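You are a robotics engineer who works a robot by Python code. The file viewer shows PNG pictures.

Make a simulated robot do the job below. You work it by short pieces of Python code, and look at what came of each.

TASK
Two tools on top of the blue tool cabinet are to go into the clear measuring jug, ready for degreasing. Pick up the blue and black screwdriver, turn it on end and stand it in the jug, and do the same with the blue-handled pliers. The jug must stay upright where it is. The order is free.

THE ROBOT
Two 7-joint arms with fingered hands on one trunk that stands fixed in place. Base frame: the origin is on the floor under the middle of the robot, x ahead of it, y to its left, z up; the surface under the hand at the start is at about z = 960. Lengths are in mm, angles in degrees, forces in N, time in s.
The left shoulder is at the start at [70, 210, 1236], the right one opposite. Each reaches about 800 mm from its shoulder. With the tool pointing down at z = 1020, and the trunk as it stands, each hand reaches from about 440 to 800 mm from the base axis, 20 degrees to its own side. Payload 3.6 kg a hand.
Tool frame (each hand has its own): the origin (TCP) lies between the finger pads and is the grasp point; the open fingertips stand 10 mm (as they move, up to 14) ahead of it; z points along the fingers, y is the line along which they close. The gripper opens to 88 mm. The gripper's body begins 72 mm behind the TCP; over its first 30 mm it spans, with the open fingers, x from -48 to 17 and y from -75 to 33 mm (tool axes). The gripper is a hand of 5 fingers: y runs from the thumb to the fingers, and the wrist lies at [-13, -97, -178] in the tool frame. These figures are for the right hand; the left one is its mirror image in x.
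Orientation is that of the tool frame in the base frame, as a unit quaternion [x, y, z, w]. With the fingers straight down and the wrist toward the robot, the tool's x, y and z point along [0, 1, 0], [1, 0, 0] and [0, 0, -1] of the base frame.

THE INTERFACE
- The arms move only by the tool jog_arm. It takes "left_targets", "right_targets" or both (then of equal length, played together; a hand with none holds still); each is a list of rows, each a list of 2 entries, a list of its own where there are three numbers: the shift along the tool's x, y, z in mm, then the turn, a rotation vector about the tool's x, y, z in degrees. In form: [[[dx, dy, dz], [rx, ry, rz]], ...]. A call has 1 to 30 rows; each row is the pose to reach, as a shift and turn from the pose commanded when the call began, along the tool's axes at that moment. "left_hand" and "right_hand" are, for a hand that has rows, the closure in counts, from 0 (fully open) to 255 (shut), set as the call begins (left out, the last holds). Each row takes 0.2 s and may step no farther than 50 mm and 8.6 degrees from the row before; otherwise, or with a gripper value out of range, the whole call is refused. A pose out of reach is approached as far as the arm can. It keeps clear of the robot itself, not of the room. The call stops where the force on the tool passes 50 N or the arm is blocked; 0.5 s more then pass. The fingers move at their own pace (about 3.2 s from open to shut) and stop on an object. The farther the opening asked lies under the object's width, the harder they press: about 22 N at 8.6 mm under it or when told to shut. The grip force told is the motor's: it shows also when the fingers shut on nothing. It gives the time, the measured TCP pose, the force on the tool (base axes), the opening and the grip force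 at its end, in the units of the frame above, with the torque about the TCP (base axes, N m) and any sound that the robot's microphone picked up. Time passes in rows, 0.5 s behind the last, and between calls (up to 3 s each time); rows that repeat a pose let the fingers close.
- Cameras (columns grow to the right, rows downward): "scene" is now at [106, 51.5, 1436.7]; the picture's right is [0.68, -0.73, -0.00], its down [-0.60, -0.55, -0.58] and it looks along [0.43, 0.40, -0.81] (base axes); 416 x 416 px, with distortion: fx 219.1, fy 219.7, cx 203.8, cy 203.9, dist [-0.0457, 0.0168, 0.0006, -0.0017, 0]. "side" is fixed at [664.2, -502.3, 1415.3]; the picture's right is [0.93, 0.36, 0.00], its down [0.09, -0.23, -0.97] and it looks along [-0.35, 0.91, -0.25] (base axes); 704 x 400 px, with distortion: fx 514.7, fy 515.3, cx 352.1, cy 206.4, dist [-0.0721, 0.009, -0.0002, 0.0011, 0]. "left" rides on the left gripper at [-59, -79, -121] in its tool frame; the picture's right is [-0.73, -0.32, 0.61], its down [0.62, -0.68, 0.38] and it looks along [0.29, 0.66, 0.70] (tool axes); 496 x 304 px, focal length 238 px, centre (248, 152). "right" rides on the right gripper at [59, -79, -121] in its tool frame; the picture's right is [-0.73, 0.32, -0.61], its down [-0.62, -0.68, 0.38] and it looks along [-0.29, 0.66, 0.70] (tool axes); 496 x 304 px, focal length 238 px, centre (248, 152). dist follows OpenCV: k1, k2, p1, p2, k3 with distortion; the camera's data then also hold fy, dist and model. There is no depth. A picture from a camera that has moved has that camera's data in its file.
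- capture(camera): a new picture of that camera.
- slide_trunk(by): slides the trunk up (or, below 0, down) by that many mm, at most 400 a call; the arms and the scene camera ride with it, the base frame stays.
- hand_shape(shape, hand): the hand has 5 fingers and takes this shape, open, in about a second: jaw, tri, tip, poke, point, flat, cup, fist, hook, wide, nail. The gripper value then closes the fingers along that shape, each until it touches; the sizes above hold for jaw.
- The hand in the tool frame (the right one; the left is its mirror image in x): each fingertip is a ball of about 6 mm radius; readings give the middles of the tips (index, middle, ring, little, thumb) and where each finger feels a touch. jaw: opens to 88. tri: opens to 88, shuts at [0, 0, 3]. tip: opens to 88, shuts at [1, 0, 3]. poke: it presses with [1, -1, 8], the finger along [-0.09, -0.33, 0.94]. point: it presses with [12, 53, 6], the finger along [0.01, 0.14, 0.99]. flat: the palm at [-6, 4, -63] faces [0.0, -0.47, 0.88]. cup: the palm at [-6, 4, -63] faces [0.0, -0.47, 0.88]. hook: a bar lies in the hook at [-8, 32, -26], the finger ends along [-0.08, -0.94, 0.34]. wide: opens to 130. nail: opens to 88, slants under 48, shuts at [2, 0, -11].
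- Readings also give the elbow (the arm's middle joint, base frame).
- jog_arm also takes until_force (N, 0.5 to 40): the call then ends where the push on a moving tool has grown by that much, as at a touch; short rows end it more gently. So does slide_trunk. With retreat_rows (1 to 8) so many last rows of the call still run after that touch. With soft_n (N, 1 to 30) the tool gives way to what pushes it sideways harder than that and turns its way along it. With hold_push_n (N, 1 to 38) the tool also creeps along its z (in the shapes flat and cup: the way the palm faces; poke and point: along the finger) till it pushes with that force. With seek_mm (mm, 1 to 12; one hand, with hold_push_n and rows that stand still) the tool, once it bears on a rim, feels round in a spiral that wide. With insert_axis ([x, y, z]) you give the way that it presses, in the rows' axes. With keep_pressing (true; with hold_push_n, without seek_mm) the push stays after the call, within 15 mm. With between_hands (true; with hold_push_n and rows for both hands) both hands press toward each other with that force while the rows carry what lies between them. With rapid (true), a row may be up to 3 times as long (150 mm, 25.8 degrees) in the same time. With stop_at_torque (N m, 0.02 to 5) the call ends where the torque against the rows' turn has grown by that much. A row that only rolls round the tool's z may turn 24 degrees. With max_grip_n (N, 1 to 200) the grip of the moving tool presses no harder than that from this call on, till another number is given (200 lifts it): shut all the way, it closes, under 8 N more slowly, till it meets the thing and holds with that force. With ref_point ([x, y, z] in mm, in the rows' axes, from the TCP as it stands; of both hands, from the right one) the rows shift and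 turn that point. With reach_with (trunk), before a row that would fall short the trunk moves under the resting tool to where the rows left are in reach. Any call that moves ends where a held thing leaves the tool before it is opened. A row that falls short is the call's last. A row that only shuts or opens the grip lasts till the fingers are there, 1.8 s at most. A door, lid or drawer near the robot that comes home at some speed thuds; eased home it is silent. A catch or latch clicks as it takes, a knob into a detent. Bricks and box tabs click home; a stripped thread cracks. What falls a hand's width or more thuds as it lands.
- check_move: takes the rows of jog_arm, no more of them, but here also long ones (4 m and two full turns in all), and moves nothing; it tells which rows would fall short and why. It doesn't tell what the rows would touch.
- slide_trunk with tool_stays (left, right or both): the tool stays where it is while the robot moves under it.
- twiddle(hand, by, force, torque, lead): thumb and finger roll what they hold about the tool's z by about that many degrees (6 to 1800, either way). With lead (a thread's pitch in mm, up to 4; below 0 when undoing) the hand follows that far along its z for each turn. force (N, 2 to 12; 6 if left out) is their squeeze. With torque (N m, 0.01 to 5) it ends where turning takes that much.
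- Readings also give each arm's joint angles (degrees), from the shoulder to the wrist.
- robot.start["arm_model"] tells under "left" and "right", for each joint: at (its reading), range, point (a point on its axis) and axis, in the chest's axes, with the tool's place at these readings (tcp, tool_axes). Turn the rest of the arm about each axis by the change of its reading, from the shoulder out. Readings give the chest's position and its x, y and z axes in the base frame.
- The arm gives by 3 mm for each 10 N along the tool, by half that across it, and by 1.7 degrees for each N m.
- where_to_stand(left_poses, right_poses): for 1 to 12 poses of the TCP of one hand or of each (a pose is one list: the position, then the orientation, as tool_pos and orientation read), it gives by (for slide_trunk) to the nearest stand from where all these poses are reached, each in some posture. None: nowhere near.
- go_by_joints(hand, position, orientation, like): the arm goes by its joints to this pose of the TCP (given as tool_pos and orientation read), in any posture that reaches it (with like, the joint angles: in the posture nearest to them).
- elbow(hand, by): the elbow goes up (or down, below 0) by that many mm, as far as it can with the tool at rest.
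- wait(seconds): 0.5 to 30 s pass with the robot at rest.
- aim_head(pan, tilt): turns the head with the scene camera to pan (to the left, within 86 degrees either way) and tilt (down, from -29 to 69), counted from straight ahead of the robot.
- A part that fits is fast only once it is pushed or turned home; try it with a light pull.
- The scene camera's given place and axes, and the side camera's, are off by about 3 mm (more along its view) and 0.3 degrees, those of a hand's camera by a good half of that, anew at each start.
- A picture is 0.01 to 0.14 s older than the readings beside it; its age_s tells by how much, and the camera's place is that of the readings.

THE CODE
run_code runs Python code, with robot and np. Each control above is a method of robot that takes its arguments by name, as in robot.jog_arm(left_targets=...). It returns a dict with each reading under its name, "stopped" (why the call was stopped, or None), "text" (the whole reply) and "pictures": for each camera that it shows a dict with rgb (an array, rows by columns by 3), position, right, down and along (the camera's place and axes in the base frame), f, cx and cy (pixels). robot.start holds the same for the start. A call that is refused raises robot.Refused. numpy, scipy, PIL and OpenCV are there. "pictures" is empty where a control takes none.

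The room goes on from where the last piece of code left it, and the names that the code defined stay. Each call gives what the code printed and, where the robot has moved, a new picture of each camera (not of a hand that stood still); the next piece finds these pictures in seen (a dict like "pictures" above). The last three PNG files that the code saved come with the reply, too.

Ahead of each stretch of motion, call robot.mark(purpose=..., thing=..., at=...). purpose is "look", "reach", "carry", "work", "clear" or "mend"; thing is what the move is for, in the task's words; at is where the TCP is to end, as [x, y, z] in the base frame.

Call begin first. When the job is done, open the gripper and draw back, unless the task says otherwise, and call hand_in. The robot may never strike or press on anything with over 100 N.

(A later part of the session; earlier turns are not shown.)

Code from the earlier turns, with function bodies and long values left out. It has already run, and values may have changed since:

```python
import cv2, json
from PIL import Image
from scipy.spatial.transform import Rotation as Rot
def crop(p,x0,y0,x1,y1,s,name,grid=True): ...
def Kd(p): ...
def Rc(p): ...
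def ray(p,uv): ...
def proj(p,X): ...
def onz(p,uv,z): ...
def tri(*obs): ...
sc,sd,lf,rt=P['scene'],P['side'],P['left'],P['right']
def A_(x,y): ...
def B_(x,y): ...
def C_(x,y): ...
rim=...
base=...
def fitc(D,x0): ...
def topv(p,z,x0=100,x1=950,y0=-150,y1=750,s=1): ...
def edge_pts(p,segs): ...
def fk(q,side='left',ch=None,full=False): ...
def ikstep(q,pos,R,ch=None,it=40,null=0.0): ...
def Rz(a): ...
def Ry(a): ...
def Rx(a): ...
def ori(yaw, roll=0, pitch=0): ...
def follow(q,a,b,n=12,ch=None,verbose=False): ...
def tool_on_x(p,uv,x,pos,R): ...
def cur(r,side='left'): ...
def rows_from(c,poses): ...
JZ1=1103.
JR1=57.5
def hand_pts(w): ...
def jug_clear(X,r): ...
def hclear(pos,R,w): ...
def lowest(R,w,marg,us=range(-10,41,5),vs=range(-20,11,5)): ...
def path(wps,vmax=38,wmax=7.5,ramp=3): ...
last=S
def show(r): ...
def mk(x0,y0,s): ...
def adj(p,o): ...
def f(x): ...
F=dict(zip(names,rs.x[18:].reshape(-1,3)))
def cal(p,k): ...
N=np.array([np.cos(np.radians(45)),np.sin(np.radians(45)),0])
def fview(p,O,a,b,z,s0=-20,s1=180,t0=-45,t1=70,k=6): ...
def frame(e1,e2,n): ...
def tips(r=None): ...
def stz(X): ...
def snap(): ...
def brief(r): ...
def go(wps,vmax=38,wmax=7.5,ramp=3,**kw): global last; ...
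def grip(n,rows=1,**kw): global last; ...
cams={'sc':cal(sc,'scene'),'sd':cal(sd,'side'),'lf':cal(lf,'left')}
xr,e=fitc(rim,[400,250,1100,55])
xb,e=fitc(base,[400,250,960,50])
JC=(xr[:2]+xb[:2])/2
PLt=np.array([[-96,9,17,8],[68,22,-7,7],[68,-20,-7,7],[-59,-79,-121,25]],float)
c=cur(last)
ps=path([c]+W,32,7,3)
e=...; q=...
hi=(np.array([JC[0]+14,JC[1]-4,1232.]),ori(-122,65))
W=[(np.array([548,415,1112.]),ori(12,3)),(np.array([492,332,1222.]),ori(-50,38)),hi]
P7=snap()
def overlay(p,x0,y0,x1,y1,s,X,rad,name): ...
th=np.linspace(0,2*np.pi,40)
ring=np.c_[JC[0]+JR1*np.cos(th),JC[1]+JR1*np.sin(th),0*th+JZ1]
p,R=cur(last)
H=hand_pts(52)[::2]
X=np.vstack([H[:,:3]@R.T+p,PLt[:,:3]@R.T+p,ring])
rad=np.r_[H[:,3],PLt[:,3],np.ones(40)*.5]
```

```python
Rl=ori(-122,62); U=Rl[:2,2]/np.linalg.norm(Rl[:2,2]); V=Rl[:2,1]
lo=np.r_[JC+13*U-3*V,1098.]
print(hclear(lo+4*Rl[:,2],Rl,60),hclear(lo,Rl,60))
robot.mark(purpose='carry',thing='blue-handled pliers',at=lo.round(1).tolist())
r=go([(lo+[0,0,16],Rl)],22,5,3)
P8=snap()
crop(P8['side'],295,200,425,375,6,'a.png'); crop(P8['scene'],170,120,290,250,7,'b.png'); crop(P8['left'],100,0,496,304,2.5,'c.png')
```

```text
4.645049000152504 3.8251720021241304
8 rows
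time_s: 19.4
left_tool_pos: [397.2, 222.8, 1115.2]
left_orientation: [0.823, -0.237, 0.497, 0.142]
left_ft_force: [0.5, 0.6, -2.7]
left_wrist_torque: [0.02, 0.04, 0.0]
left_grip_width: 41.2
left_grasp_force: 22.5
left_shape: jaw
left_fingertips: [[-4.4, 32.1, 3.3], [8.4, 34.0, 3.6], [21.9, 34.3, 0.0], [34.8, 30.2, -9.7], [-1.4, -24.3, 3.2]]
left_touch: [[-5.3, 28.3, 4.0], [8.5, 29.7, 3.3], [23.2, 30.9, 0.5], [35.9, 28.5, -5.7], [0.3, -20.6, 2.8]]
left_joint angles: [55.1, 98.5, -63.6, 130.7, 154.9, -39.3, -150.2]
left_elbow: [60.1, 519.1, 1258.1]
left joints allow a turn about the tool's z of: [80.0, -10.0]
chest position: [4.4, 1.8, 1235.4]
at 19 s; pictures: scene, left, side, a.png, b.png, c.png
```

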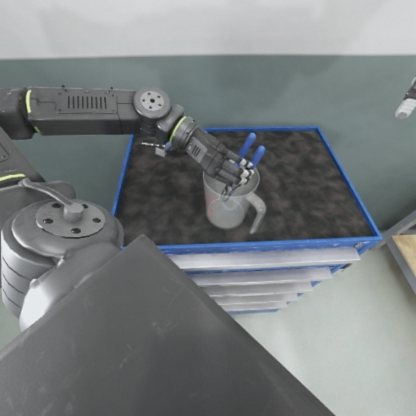

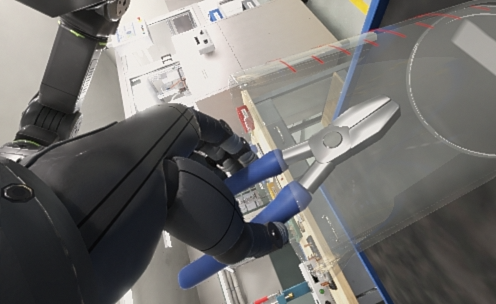

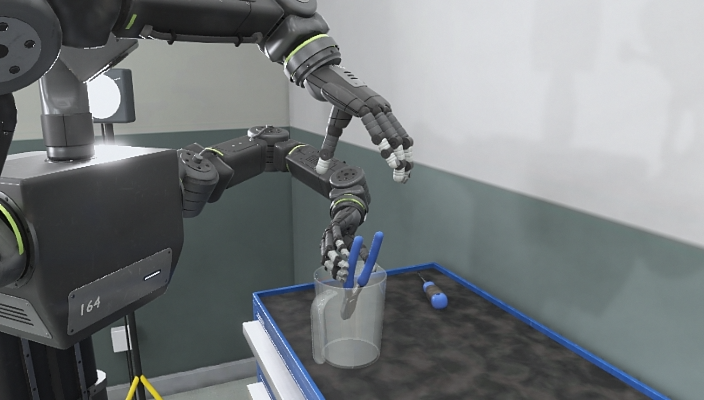

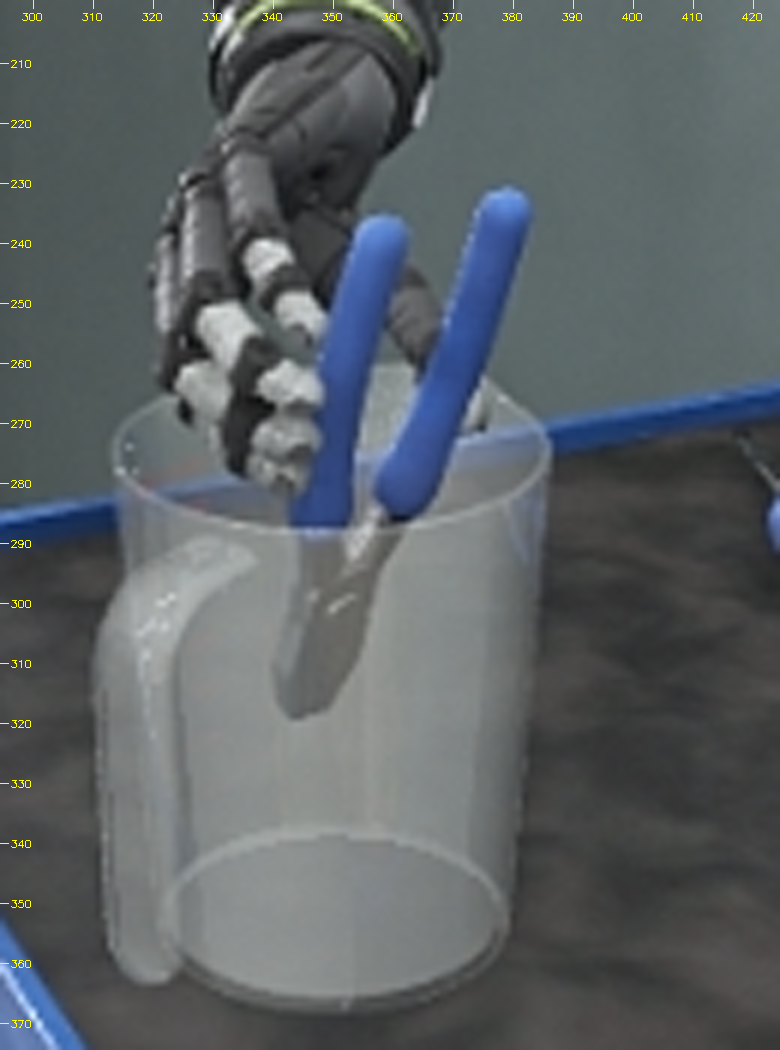

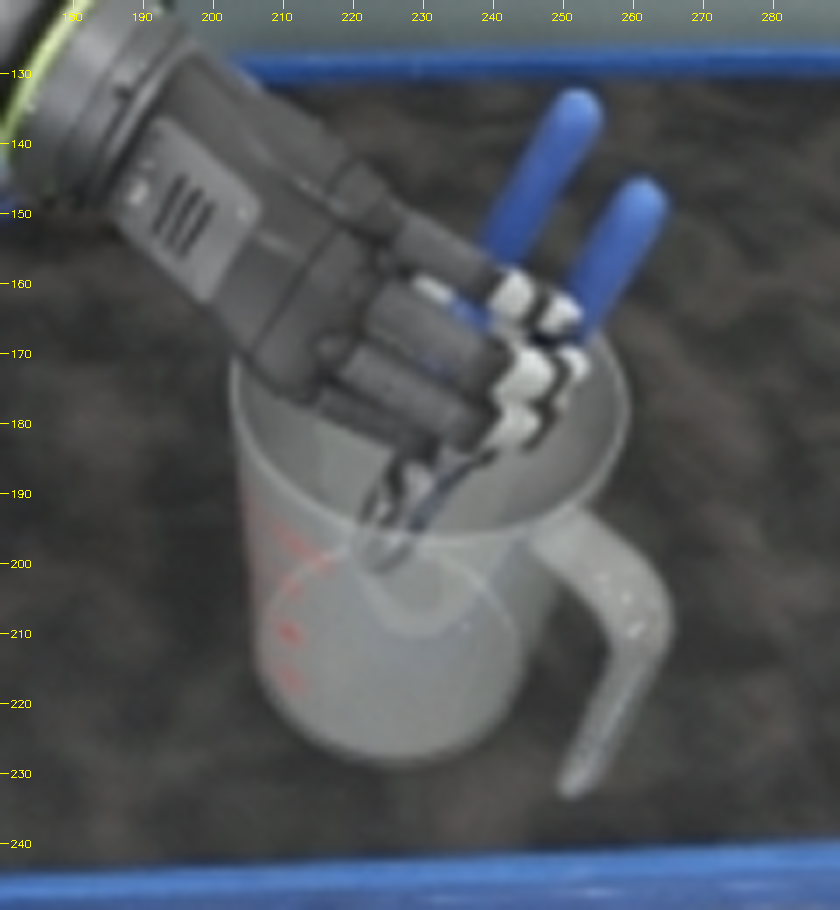

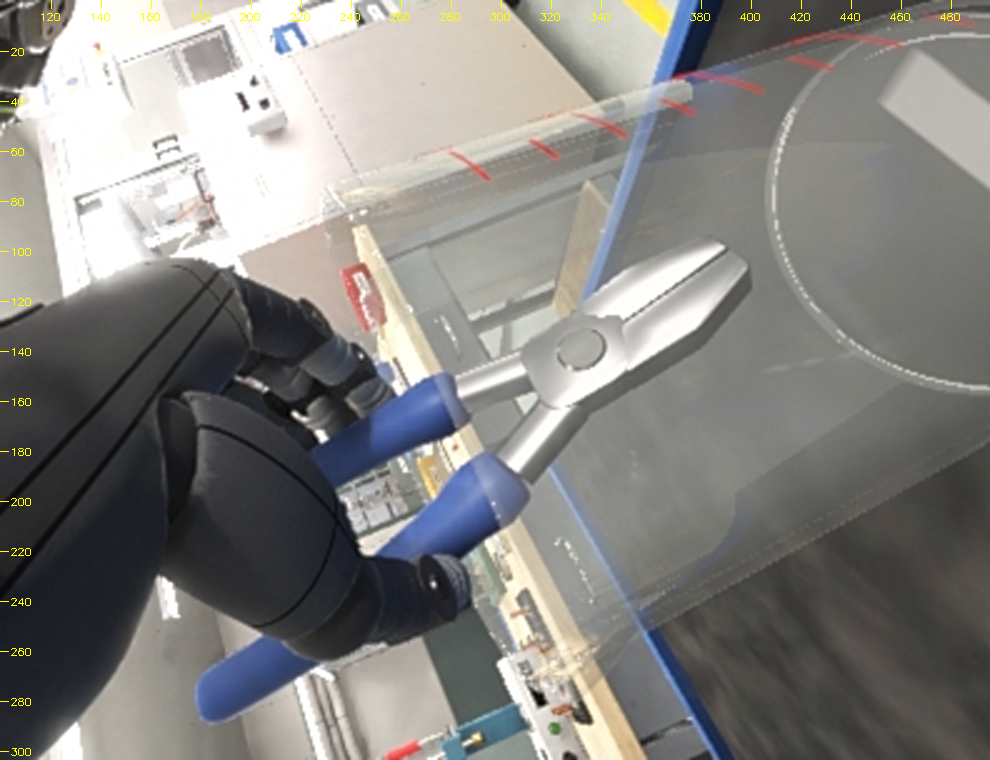

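```python
p,R=cur(last)
r=go([(p+[0,0,-17],R)],5,5,1,until_force=2.5)
P9=snap()
crop(P9['side'],295,200,425,375,6,'a.png'); crop(P9['scene'],170,120,290,250,7,'b.png'); crop(P9['left'],100,0,496,304,2.5,'c.png')
print(hclear(*cur(last),60))
```

```text
4 rows
time_s: 20.8
left_tool_pos: [396.8, 224.0, 1097.0]
left_orientation: [0.823, -0.237, 0.496, 0.142]
left_ft_force: [0.4, 0.5, -2.2]
left_wrist_torque: [0.02, 0.02, 0.01]
left_grip_width: 41.2
left_grasp_force: 22.0
left_shape: jaw
left_fingertips: [[-4.4, 32.1, 3.3], [8.4, 34.0, 3.6], [23.0, 35.4, -0.1], [36.6, 30.4, -9.0], [-1.4, -24.3, 3.2]]
left_touch: [[-5.2, 29.1, 3.7], [9.2, 30.1, 3.0], [22.4, 31.2, 1.3], [36.5, 28.7, -5.6], [-0.6, -20.8, 2.5]]
left_joint angles: [53.9, 97.8, -66.0, 130.1, 155.4, -38.1, -153.9]
left_elbow: [64.4, 518.4, 1252.9]
left joints allow a turn about the tool's z of: [80.0, -10.0]
chest position: [4.4, 1.9, 1235.4]
4.2803321256398
at 21 s; pictures: scene, left, side, a.png, b.png, c.png
```

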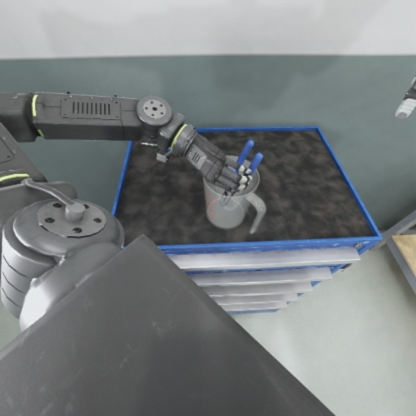

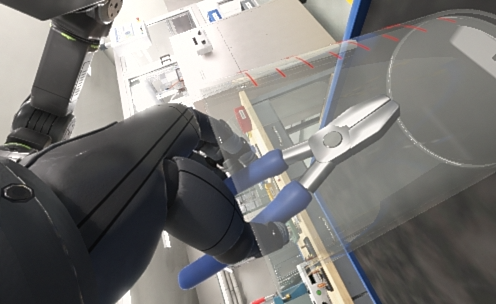

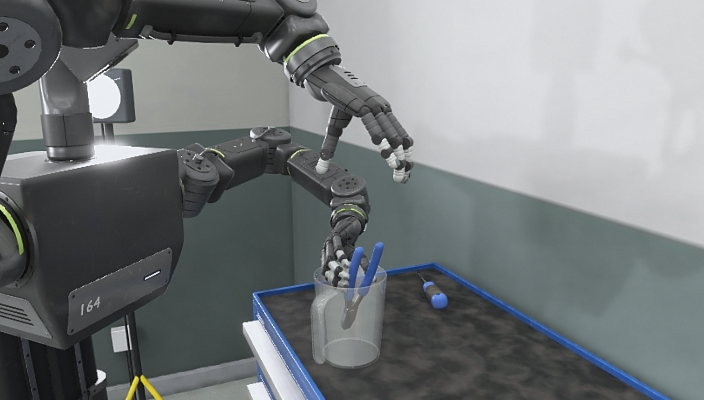

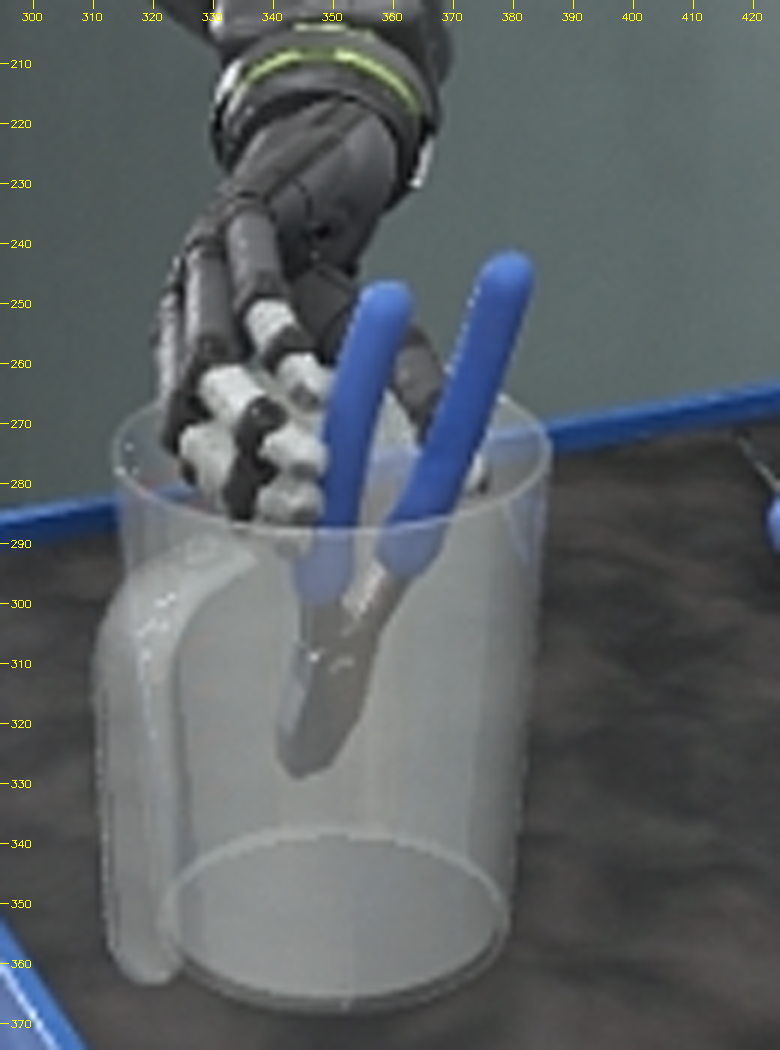

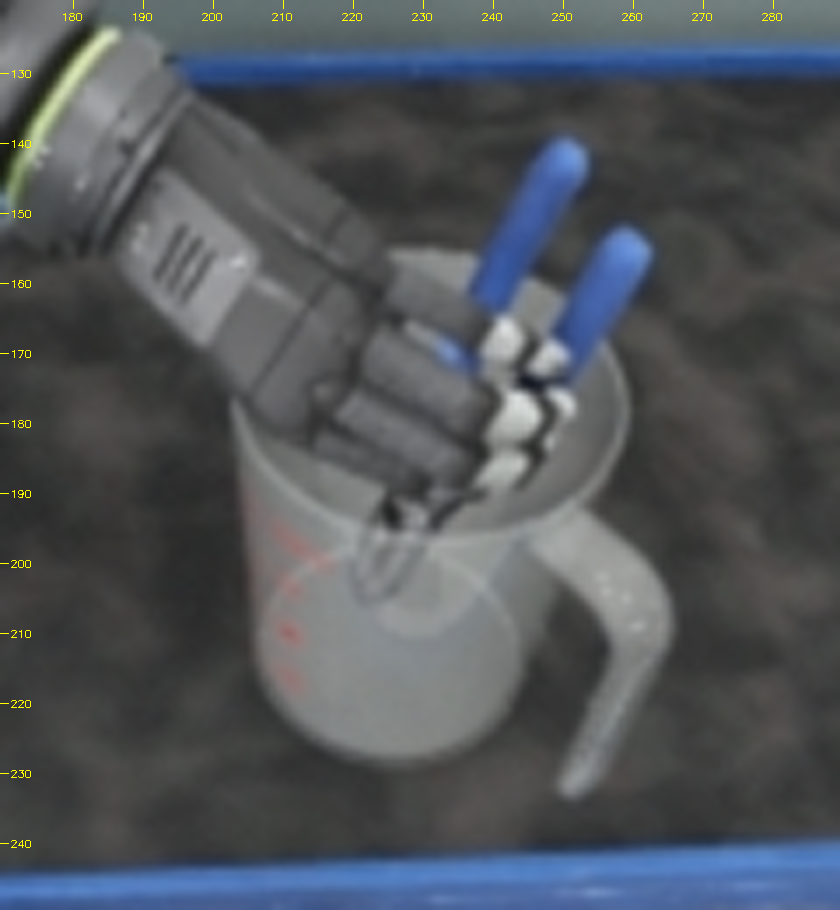

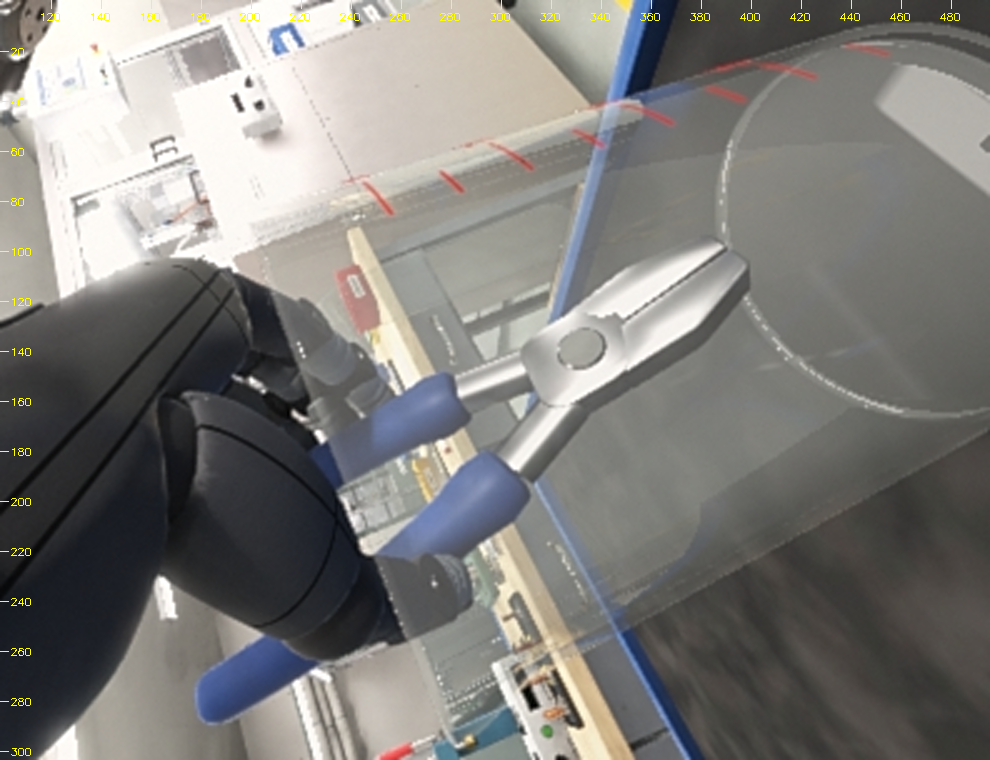

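```python
r=grip(116,rows=3)
P10=snap()
crop(P10['side'],295,200,425,375,6,'a.png'); crop(P10['scene'],170,120,290,250,7,'b.png')
```

```text
time_s: 22.2
left_tool_pos: [396.8, 224.0, 1096.7]
left_orientation: [0.823, -0.237, 0.496, 0.142]
left_ft_force: [0.5, -0.3, -0.1]
left_mean force: [-0.06, 0.01, -0.75]
left_wrist_torque: [-0.04, 0.0, 0.0]
left_grip_width: 49.8
left_grasp_force: 0.2
left_shape: jaw
left_fingertips: [[-5.2, 29.9, 3.8], [9.3, 30.0, 2.7], [23.5, 31.2, -0.3], [35.0, 31.8, -10.0], [0.3, -30.8, 3.7]]
left_joint angles: [53.9, 97.7, -66.0, 130.0, 155.4, -38.1, -154.0]
left_elbow: [64.4, 518.4, 1252.9]
left joints allow a turn about the tool's z of: [80.0, -10.0]
chest position: [4.1, 1.7, 1235.4]
at 22 s; pictures: scene, left, side, a.png, b.png
```

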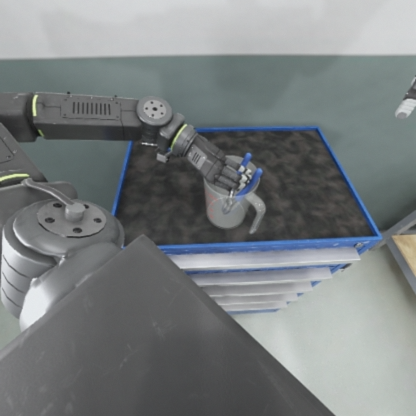

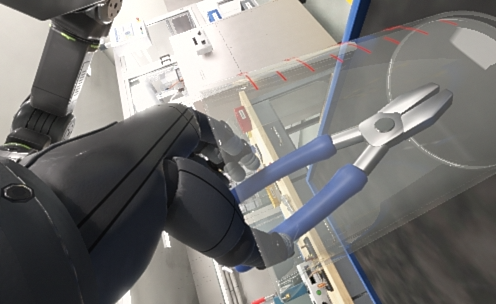

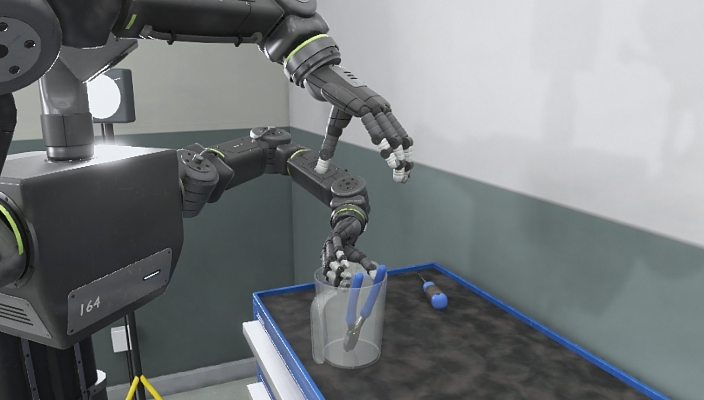

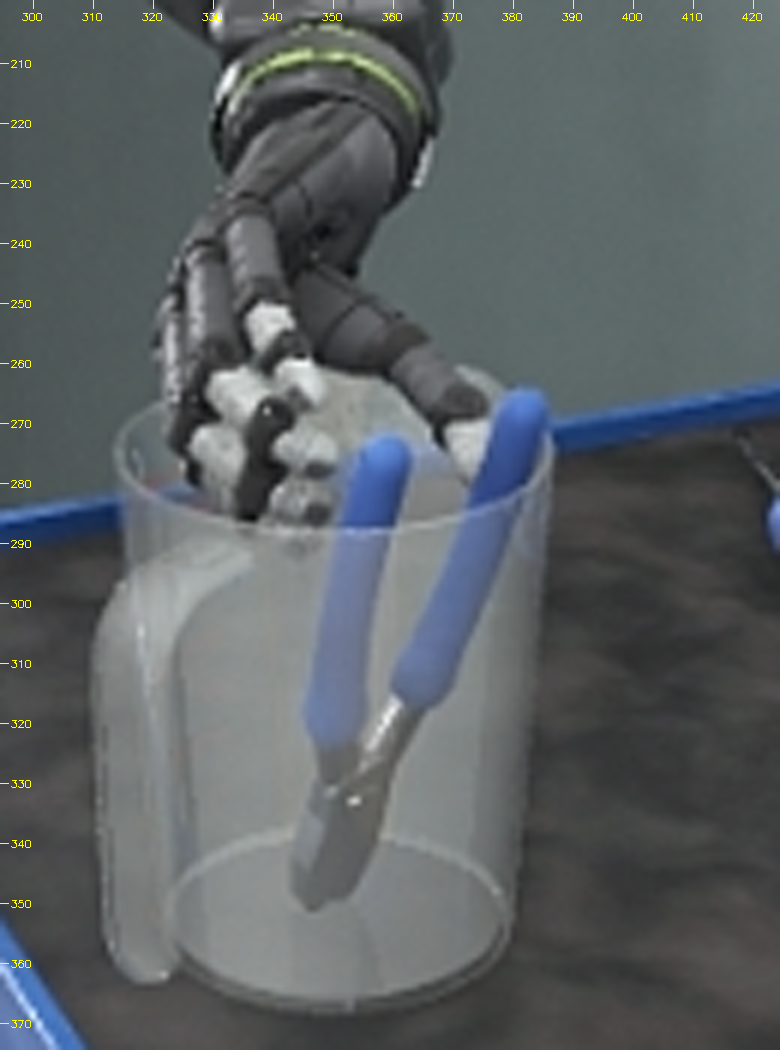

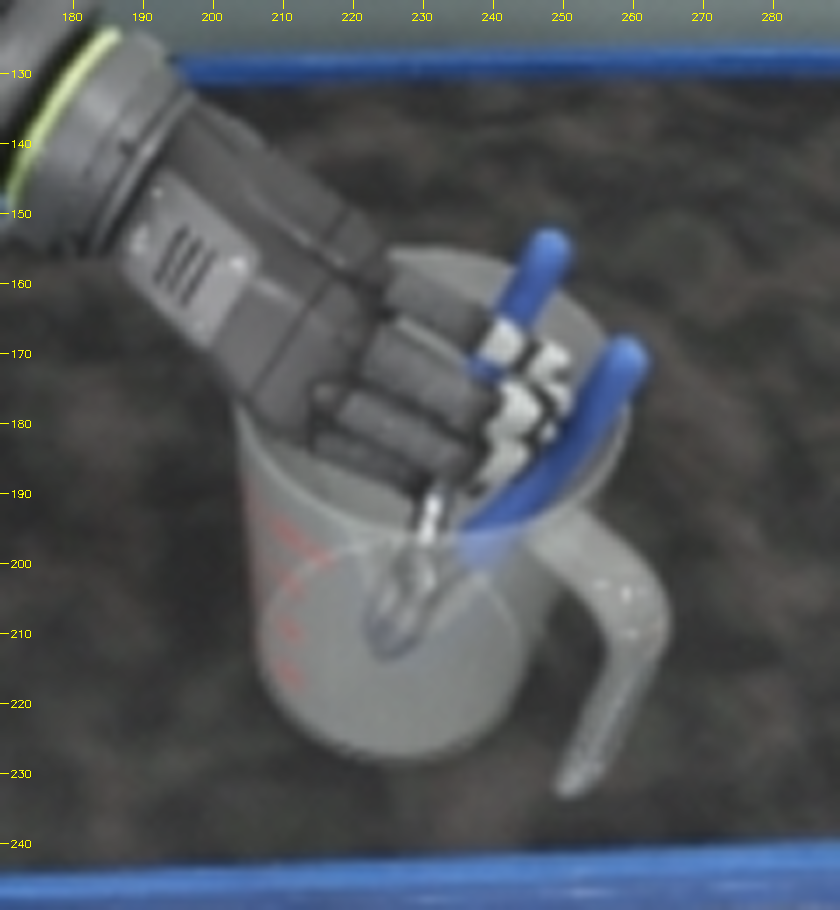

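```python
a_,b_=mk(295,200,6),mk(170,120,7)
E1=tri((P10['side'],a_(524,414)),(P10['scene'],b_(549,251)));E2=tri((P10['side'],a_(385,460)),(P10['scene'],b_(626,358)));NO=tri((P10['side'],a_(320,902)),(P10['scene'],b_(390,648)),(P10['left'],(443,90)))
print(E1,E2,NO)
E1,E2,NO=E1[0],E2[0],NO[0]
mid=(E1+E2)/2; piv=NO+(mid-NO)*.27
PLW=np.vstack([np.c_[np.linspace(NO,piv,6),np.full(6,11)]]+[np.c_[np.vstack([np.linspace(piv,e+(NO-mid)*.4,6),np.linspace(e+(NO-mid)*.4,e,8)]),np.full(14,8)] for e in (E1,E2)])
tipS=tri((cams['sc'],A_(118,197)),(cams['sd'],B_(511,127)));print(tipS)
SO=F['sd butt ctr'].copy(); Sa=F['sd collar ctr']-SO; Sa[2]=0; Sa/=np.linalg.norm(Sa); Sb=np.array([-Sa[1],Sa[0],0])
Image.fromarray(np.vstack([fview(c_,SO,Sa,Sb,z_,-30,220,-30,30,4) for c_,z_ in((cams['lf'],975),(P7['scene'],975),(P7['scene'],964),(P10['side'],975))])).save('a.png')
crop(P10['side'],400,255,470,320,12,'b.png')
Rs=ori(27.6,12,0); GS=SO+27*Sa; GS[2]=973.5
SDt=(np.array([SO-8*Sa,F['sd collar ctr']+8*Sa,tipS[0]])-GS)@Rs; print(GS,SDt)
def sd_pts(SDt): return np.vstack([np.c_[np.linspace(SDt[0]*.85,SDt[1]*.95,8),np.full(8,15.5)],np.c_[np.linspace(SDt[1],SDt[2],12),np.full(12,3)]])
SP=sd_pts(SDt)
def pl_clear(X,r): return (np.linalg.norm(X[:,None]-PLW[None,:,:3],axis=2)-r[:,None]-PLW[None,:,3]).min()
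H=hand_pts(45); res=[]
for yaw in (10,0,-10,-20,-30,-40):
    best=None
    for pitch in (22,28,34):
      for tw in (-10,0,10):
        R=ori(yaw,-90+pitch); uu=np.r_[R[:2,2],0]; R=Rot.from_rotvec(uu/np.linalg.norm(uu)*np.radians(tw)).as_matrix()@R
        for dx in range(-36,37,6):
            for dy in range(-36,37,6):
                if np.hypot(dx,dy)>36: continue
                p=np.r_[JC+[dx,dy],964]-R@SDt[2]; HX=H[:,:3]@R.T+p; SX=SP[:,:3]@R.T+p
                cl=[jug_clear(HX,H[:,3]).min(),pl_clear(HX,H[:,3]),jug_clear(SX,SP[:,3]).min(),pl_clear(SX,SP[:,3])]
                if best is None or min(cl)>best[0]: best=(min(cl),pitch,tw,dx,dy,np.round(cl),p.round(),(R@[12,-97,-178]+p).round())
    print(yaw,best)
```

```text
(array([ 436.1,  224.6, 1119.8]), [[-0.1, 0.1], [0.0, -0.1]]) (array([ 413.4,  181. , 1120.2]), [[-0.0, 0.0], [0.0, -0.0]]) (array([377.1, 226.1, 962.5]), [[-0.3, 0.5], [-0.8, 0.3], [-2.3, 4.1]])
(array([400.4, 617.2, 964.5]), [[-0.0, -0.3], [-0.3, 0.4]])
[473.781 475.061 973.5  ] [[-33.664   0.196  -9.96 ]
 [ 58.817  -0.337  13.266]
 [154.595   0.822  42.061]]
10 (np.float64(6.074285688985922), 34, 0, -18, 24, array([ 6.,  7., 13., 14.]), array([ 371.,  200., 1116.]), array([ 249.,  335., 1205.]))
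0 (np.float64(6.672947473653437), 34, 10, 18, 30, array([7., 8., 8., 7.]), array([ 372.,  205., 1113.]), array([ 261.,  359., 1185.]))
-10 (np.float64(6.449921153638993), 34, 0, -6, 30, array([ 7.,  6., 12., 15.]), array([ 365.,  206., 1116.]), array([ 297.,  375., 1205.]))
-20 (np.float64(6.623798404591756), 34, 0, 0, 30, array([ 7.,  7., 13., 14.]), array([ 363.,  209., 1116.]), array([ 324.,  387., 1205.]))
-30 (np.float64(6.489472946189647), 28, 0, -18, 18, array([ 6., 20.,  7.,  9.]), array([ 345.,  214., 1120.]), array([ 342.,  404., 1193.]))
-40 (np.float64(6.246449506371562), 28, 0, -12, 18, array([ 7., 17.,  9.,  6.]), array([ 346.,  218., 1120.]), array([ 376.,  405., 1193.]))
at 22 s; pictures: a.png, b.png
```

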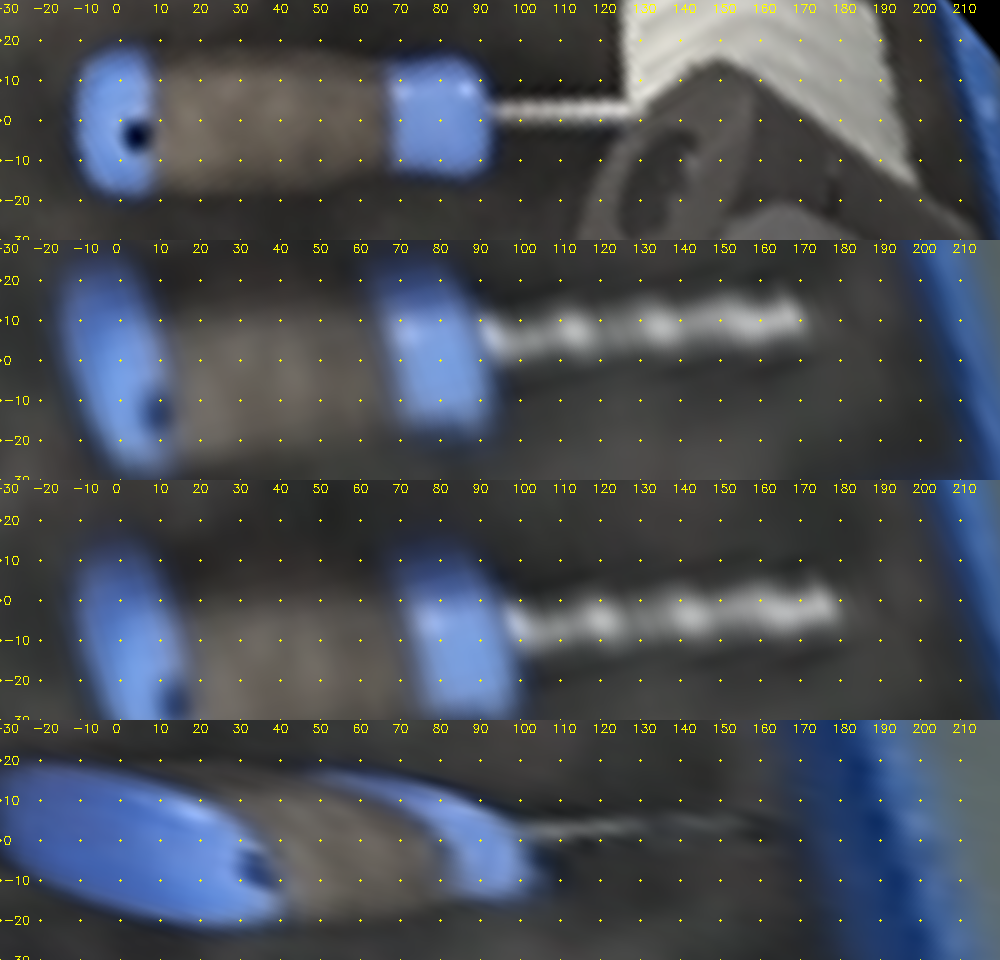

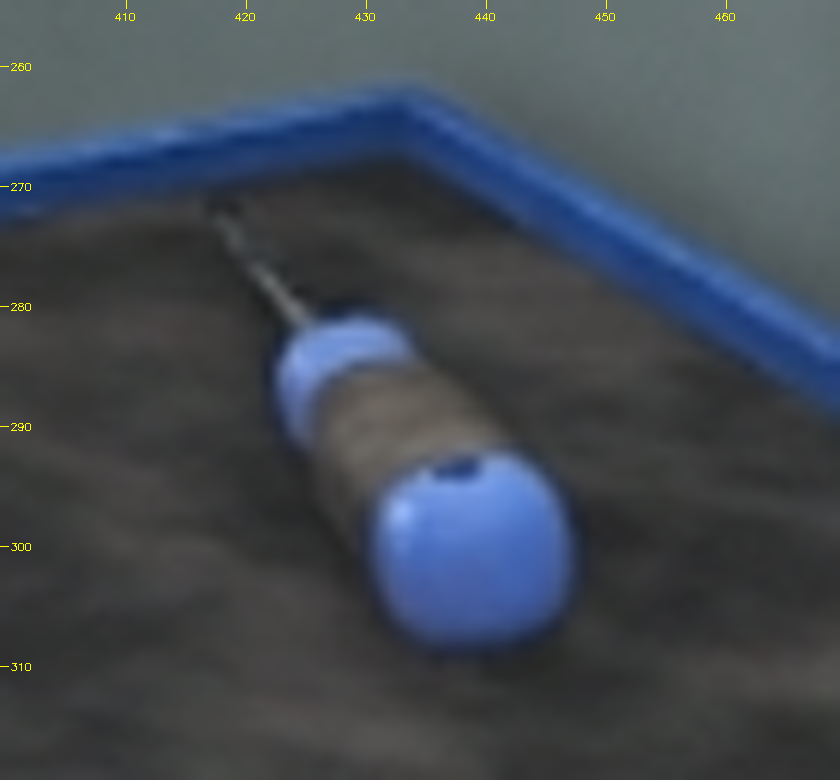

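```python
c=cur(last); U3=np.r_[U,0]
GS=SO+22*Sa; GS[2]=974.5; Rs=ori(28,12,0)
out=(c[0]-12*U3+[0,0,55],c[1])
W2=[(np.array([405,290,1200.]),ori(-85,48)),(np.array([448,410,1150.]),ori(-10,22)),(GS+[0,0,50],Rs)]
ps0=path([c,out],22,7,2); ps=path([out]+W2,36,8,3); print(len(ps0),len(ps))
q=np.array(last['left_joint angles']); H=hand_pts(50)
for p,R in ps0+ps:
    HX=H[:,:3]@R.T+p
    q,e,er,jp=ikstep(q,p,R,it=12,null=10)
    print(p.round(),'jug',round(hclear(p,R,50)),'pl',round(pl_clear(HX,H[:,3])),'wall',round(795-(HX@N+H[:,3]).max()),q.round(),round(e,1),jp[3].round(),jp[5].round())
print(robot.check_move(left_targets=rows_from(c,[out]+ps+[(GS,Rs)]))['text'])
for yw in (-15,-30):
    print(robot.check_move(left_targets=rows_from(c,[out]+W2+[(GS,Rs),(GS+[0,0,100],Rs),(np.array([430,360,1230.]),ori(0,-25)),(np.array([360,215,1290.]),ori(yw,-60)),(np.array([360,212,1120.]),ori(yw,-58))]))['text'])
```

```text
4 22
[ 395.  225. 1106.] jug 10 pl 14 wall 251 [  62.   98.  -71.  130.  154.  -40. -151.] 0.0 [  61.  517. 1251.] [ 318.  387. 1200.]
[ 392.  227. 1124.] jug 20 pl 23 wall 252 [  69.   99.  -74.  130.  153.  -42. -147.] 0.0 [  53.  517. 1250.] [ 315.  389. 1219.]
[ 388.  229. 1143.] jug 36 pl 33 wall 253 [  75.  100.  -76.  131.  152.  -45. -143.] 0.0 [  47.  516. 1249.] [ 311.  392. 1237.]
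[ 387.  230. 1152.] jug 44 pl 40 wall 253 [  79.  100.  -78.  131.  151.  -46. -140.] 0.0 [  44.  516. 1246.] [ 310.  393. 1246.]
[ 388.  234. 1157.] jug 48 pl 43 wall 256 [  82.  101.  -79.  132.  149.  -45. -135.] 0.0 [  40.  516. 1245.] [ 306.  393. 1253.]
[ 390.  242. 1166.] jug 55 pl 49 wall 262 [  83.  102.  -77.  133.  145.  -44. -127.] 0.0 [  33.  515. 1246.] [ 298.  392. 1267.]
[ 394.  254. 1179.] jug 67 pl 60 wall 271 [  83.  104.  -73.  134.  138.  -43. -112.] 0.0 [  25.  514. 1249.] [ 288.  390. 1287.]
[ 397.  266. 1190.] jug 79 pl 65 wall 279 [ 82. 105. -67. 135. 131. -42. -98.] 0.0 [  22.  513. 1254.] [ 280.  386. 1304.]
[ 401.  278. 1197.] jug 86 pl 69 wall 284 [ 79. 105. -62. 136. 123. -43. -84.] 0.0 [  21.  513. 1259.] [ 276.  381. 1319.]
[ 405.  290. 1200.] jug 85 pl 73 wall 276 [ 77. 104. -57. 136. 114. -44. -70.] 0.0 [  23.  513. 1263.] [ 273.  376. 1328.]
[ 409.  302. 1199.] jug 83 pl 76 wall 268 [ 74. 104. -53. 136. 107. -46. -58.] 0.0 [  27.  513. 1266.] [ 274.  371. 1334.]
[ 413.  314. 1198.] jug 82 pl 80 wall 260 [ 71. 103. -50. 136. 100. -49. -46.] 0.0 [  33.  513. 1268.] [ 276.  367. 1338.]
[ 417.  326. 1195.] jug 83 pl 86 wall 253 [ 69. 101. -47. 135.  94. -53. -35.] 0.0 [  41.  514. 1268.] [ 281.  363. 1340.]
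[ 421.  338. 1191.] jug 86 pl 92 wall 237 [ 66. 100. -44. 135.  89. -57. -26.] 0.0 [  49.  515. 1267.] [ 287.  361. 1342.]
[ 425.  350. 1186.] jug 90 pl 99 wall 220 [ 64.  98. -42. 133.  84. -61. -17.] 0.0 [  58.  516. 1265.] [ 294.  360. 1341.]
[ 429.  361. 1181.] jug 97 pl 108 wall 203 [ 61.  96. -40. 132.  81. -65.  -9.] 0.0 [  67.  516. 1263.] [ 303.  361. 1339.]
[ 434.  373. 1174.] jug 105 pl 118 wall 187 [ 58.  95. -38. 131.  77. -68.  -2.] 0.0 [  76.  517. 1259.] [ 312.  362. 1336.]
[ 438.  385. 1167.] jug 115 pl 130 wall 171 [ 55.  93. -36. 129.  74. -72.   5.] 0.0 [  84.  517. 1254.] [ 322.  365. 1332.]
[ 443.  397. 1159.] jug 124 pl 144 wall 156 [ 53.  91. -34. 127.  70. -75.  12.] 0.0 [  92.  517. 1249.] [ 332.  368. 1327.]
[ 448.  409. 1150.] jug 119 pl 145 wall 142 [ 52.  90. -35. 125.  67. -78.  18.] 0.0 [  99.  516. 1243.] [ 343.  373. 1320.]
[ 453.  422. 1137.] jug 109 pl 133 wall 128 [ 56.  89. -41. 123.  63. -79.  25.] 0.0 [ 105.  516. 1239.] [ 353.  377. 1308.]
[ 458.  434. 1115.] jug 93 pl 118 wall 115 [ 60.  88. -49. 121.  59. -79.  33.] 0.0 [ 109.  515. 1235.] [ 364.  383. 1288.]
[ 464.  446. 1088.] jug 77 pl 105 wall 103 [ 63.  87. -57. 119.  55. -78.  41.] 0.0 [ 114.  515. 1231.] [ 376.  389. 1261.]
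[ 470.  458. 1057.] jug 66 pl 98 wall 89 [ 64.  86. -64. 116.  51. -77.  49.] 0.0 [ 121.  513. 1225.] [ 389.  395. 1232.]
[ 474.  467. 1035.] jug 66 pl 100 wall 79 [ 66.  84. -69. 113.  49. -76.  55.] 0.0 [ 127.  512. 1222.] [ 398.  401. 1211.]
[ 476.  471. 1024.] jug 68 pl 103 wall 73 [ 69.  84. -74. 111.  49. -75.  58.] 0.0 [ 131.  511. 1221.] [ 402.  403. 1201.]
every row is in reach
left fingertips at the last pose, as now bent (base frame): [[504.0, 480.0, 970.0], [498.0, 492.0, 973.0], [493.0, 504.0, 979.0], [489.0, 513.0, 991.0], [448.0, 456.0, 971.0]]
every row is in reach
left fingertips at the last pose, as now bent (base frame): [[388.0, 198.0, 1122.0], [389.0, 205.0, 1110.0], [393.0, 215.0, 1100.0], [398.0, 229.0, 1095.0], [329.0, 216.0, 1117.0]]
every row is in reach
left fingertips at the last pose, as now bent (base frame): [[383.0, 191.0, 1122.0], [387.0, 198.0, 1110.0], [393.0, 206.0, 1100.0], [401.0, 218.0, 1095.0], [332.0, 224.0, 1117.0]]
at 22 s; pictures: scene, side
```

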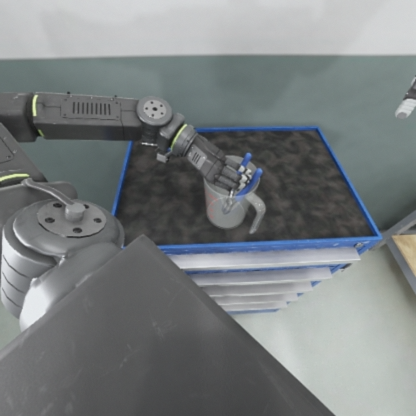

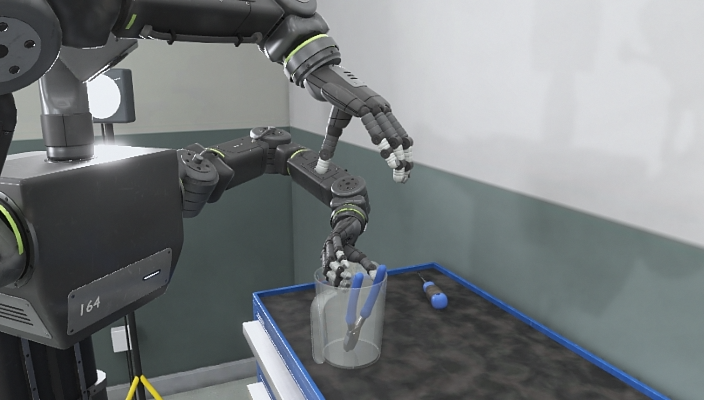

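```python
robot.mark(purpose='clear',thing='blue-handled pliers',at=out[0].round(1).tolist())
r=go([out],22,7,2)
assert r['stopped'] is None and abs(r['left_ft_force'][2])<1.6
robot.mark(purpose='reach',thing='blue and black screwdriver',at=GS.round(1).tolist())
r=go(W2,36,8,3,left_hand=95)
P11=snap()
crop(P11['side'],295,220,475,375,5,'a.png'); crop(P11['left'],100,0,496,304,2.5,'b.png')
Image.fromarray(np.vstack([fview(P11[k],SO,Sa,Sb,975,-30,220,-40,40,4) for k in P11])).save('c.png')
```

```text
4 rows
time_s: 23.5
left_tool_pos: [386.9, 229.3, 1152.6]
left_orientation: [0.823, -0.237, 0.496, 0.141]
left_ft_force: [-0.8, 0.3, -0.1]
left_wrist_torque: [0.03, 0.03, 0.01]
left_grip_width: 49.1
left_grasp_force: 0.1
left_shape: jaw
left_fingertips: [[-5.2, 29.9, 3.8], [9.3, 30.0, 2.7], [23.5, 31.2, -0.3], [35.0, 31.8, -10.0], [0.3, -30.8, 3.7]]
left_joint angles: [58.0, 102.1, -59.4, 131.7, 156.9, -43.4, -145.5]
left_elbow: [44.3, 518.4, 1270.9]
left joints allow a turn about the tool's z of: [80.0, -10.0]
chest position: [4.0, 1.7, 1235.4]
22 rows
time_s: 28.3
left_tool_pos: [476.2, 469.3, 1022.7]
left_orientation: [0.51, 0.854, 0.054, -0.088]
left_ft_force: [-0.3, 0.4, -0.7]
left_wrist_torque: [0.02, 0.01, -0.01]
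left_grip_width: 56.3
left_grasp_force: 0.1
left_shape: jaw
left_fingertips: [[-4.9, 33.1, 3.0], [8.9, 33.7, 3.1], [23.2, 33.6, -0.1], [34.8, 36.2, -10.8], [-0.5, -34.3, 2.2]]
left_joint angles: [-26.8, 122.8, -0.8, 112.4, 58.9, -47.9, 81.8]
left_elbow: [174.2, 464.4, 1371.8]
left joints allow a turn about the tool's z of: [30.0, -80.0]
chest position: [3.6, 2.0, 1235.6]
at 28 s; pictures: scene, left, side, a.png, b.png, c.png
```

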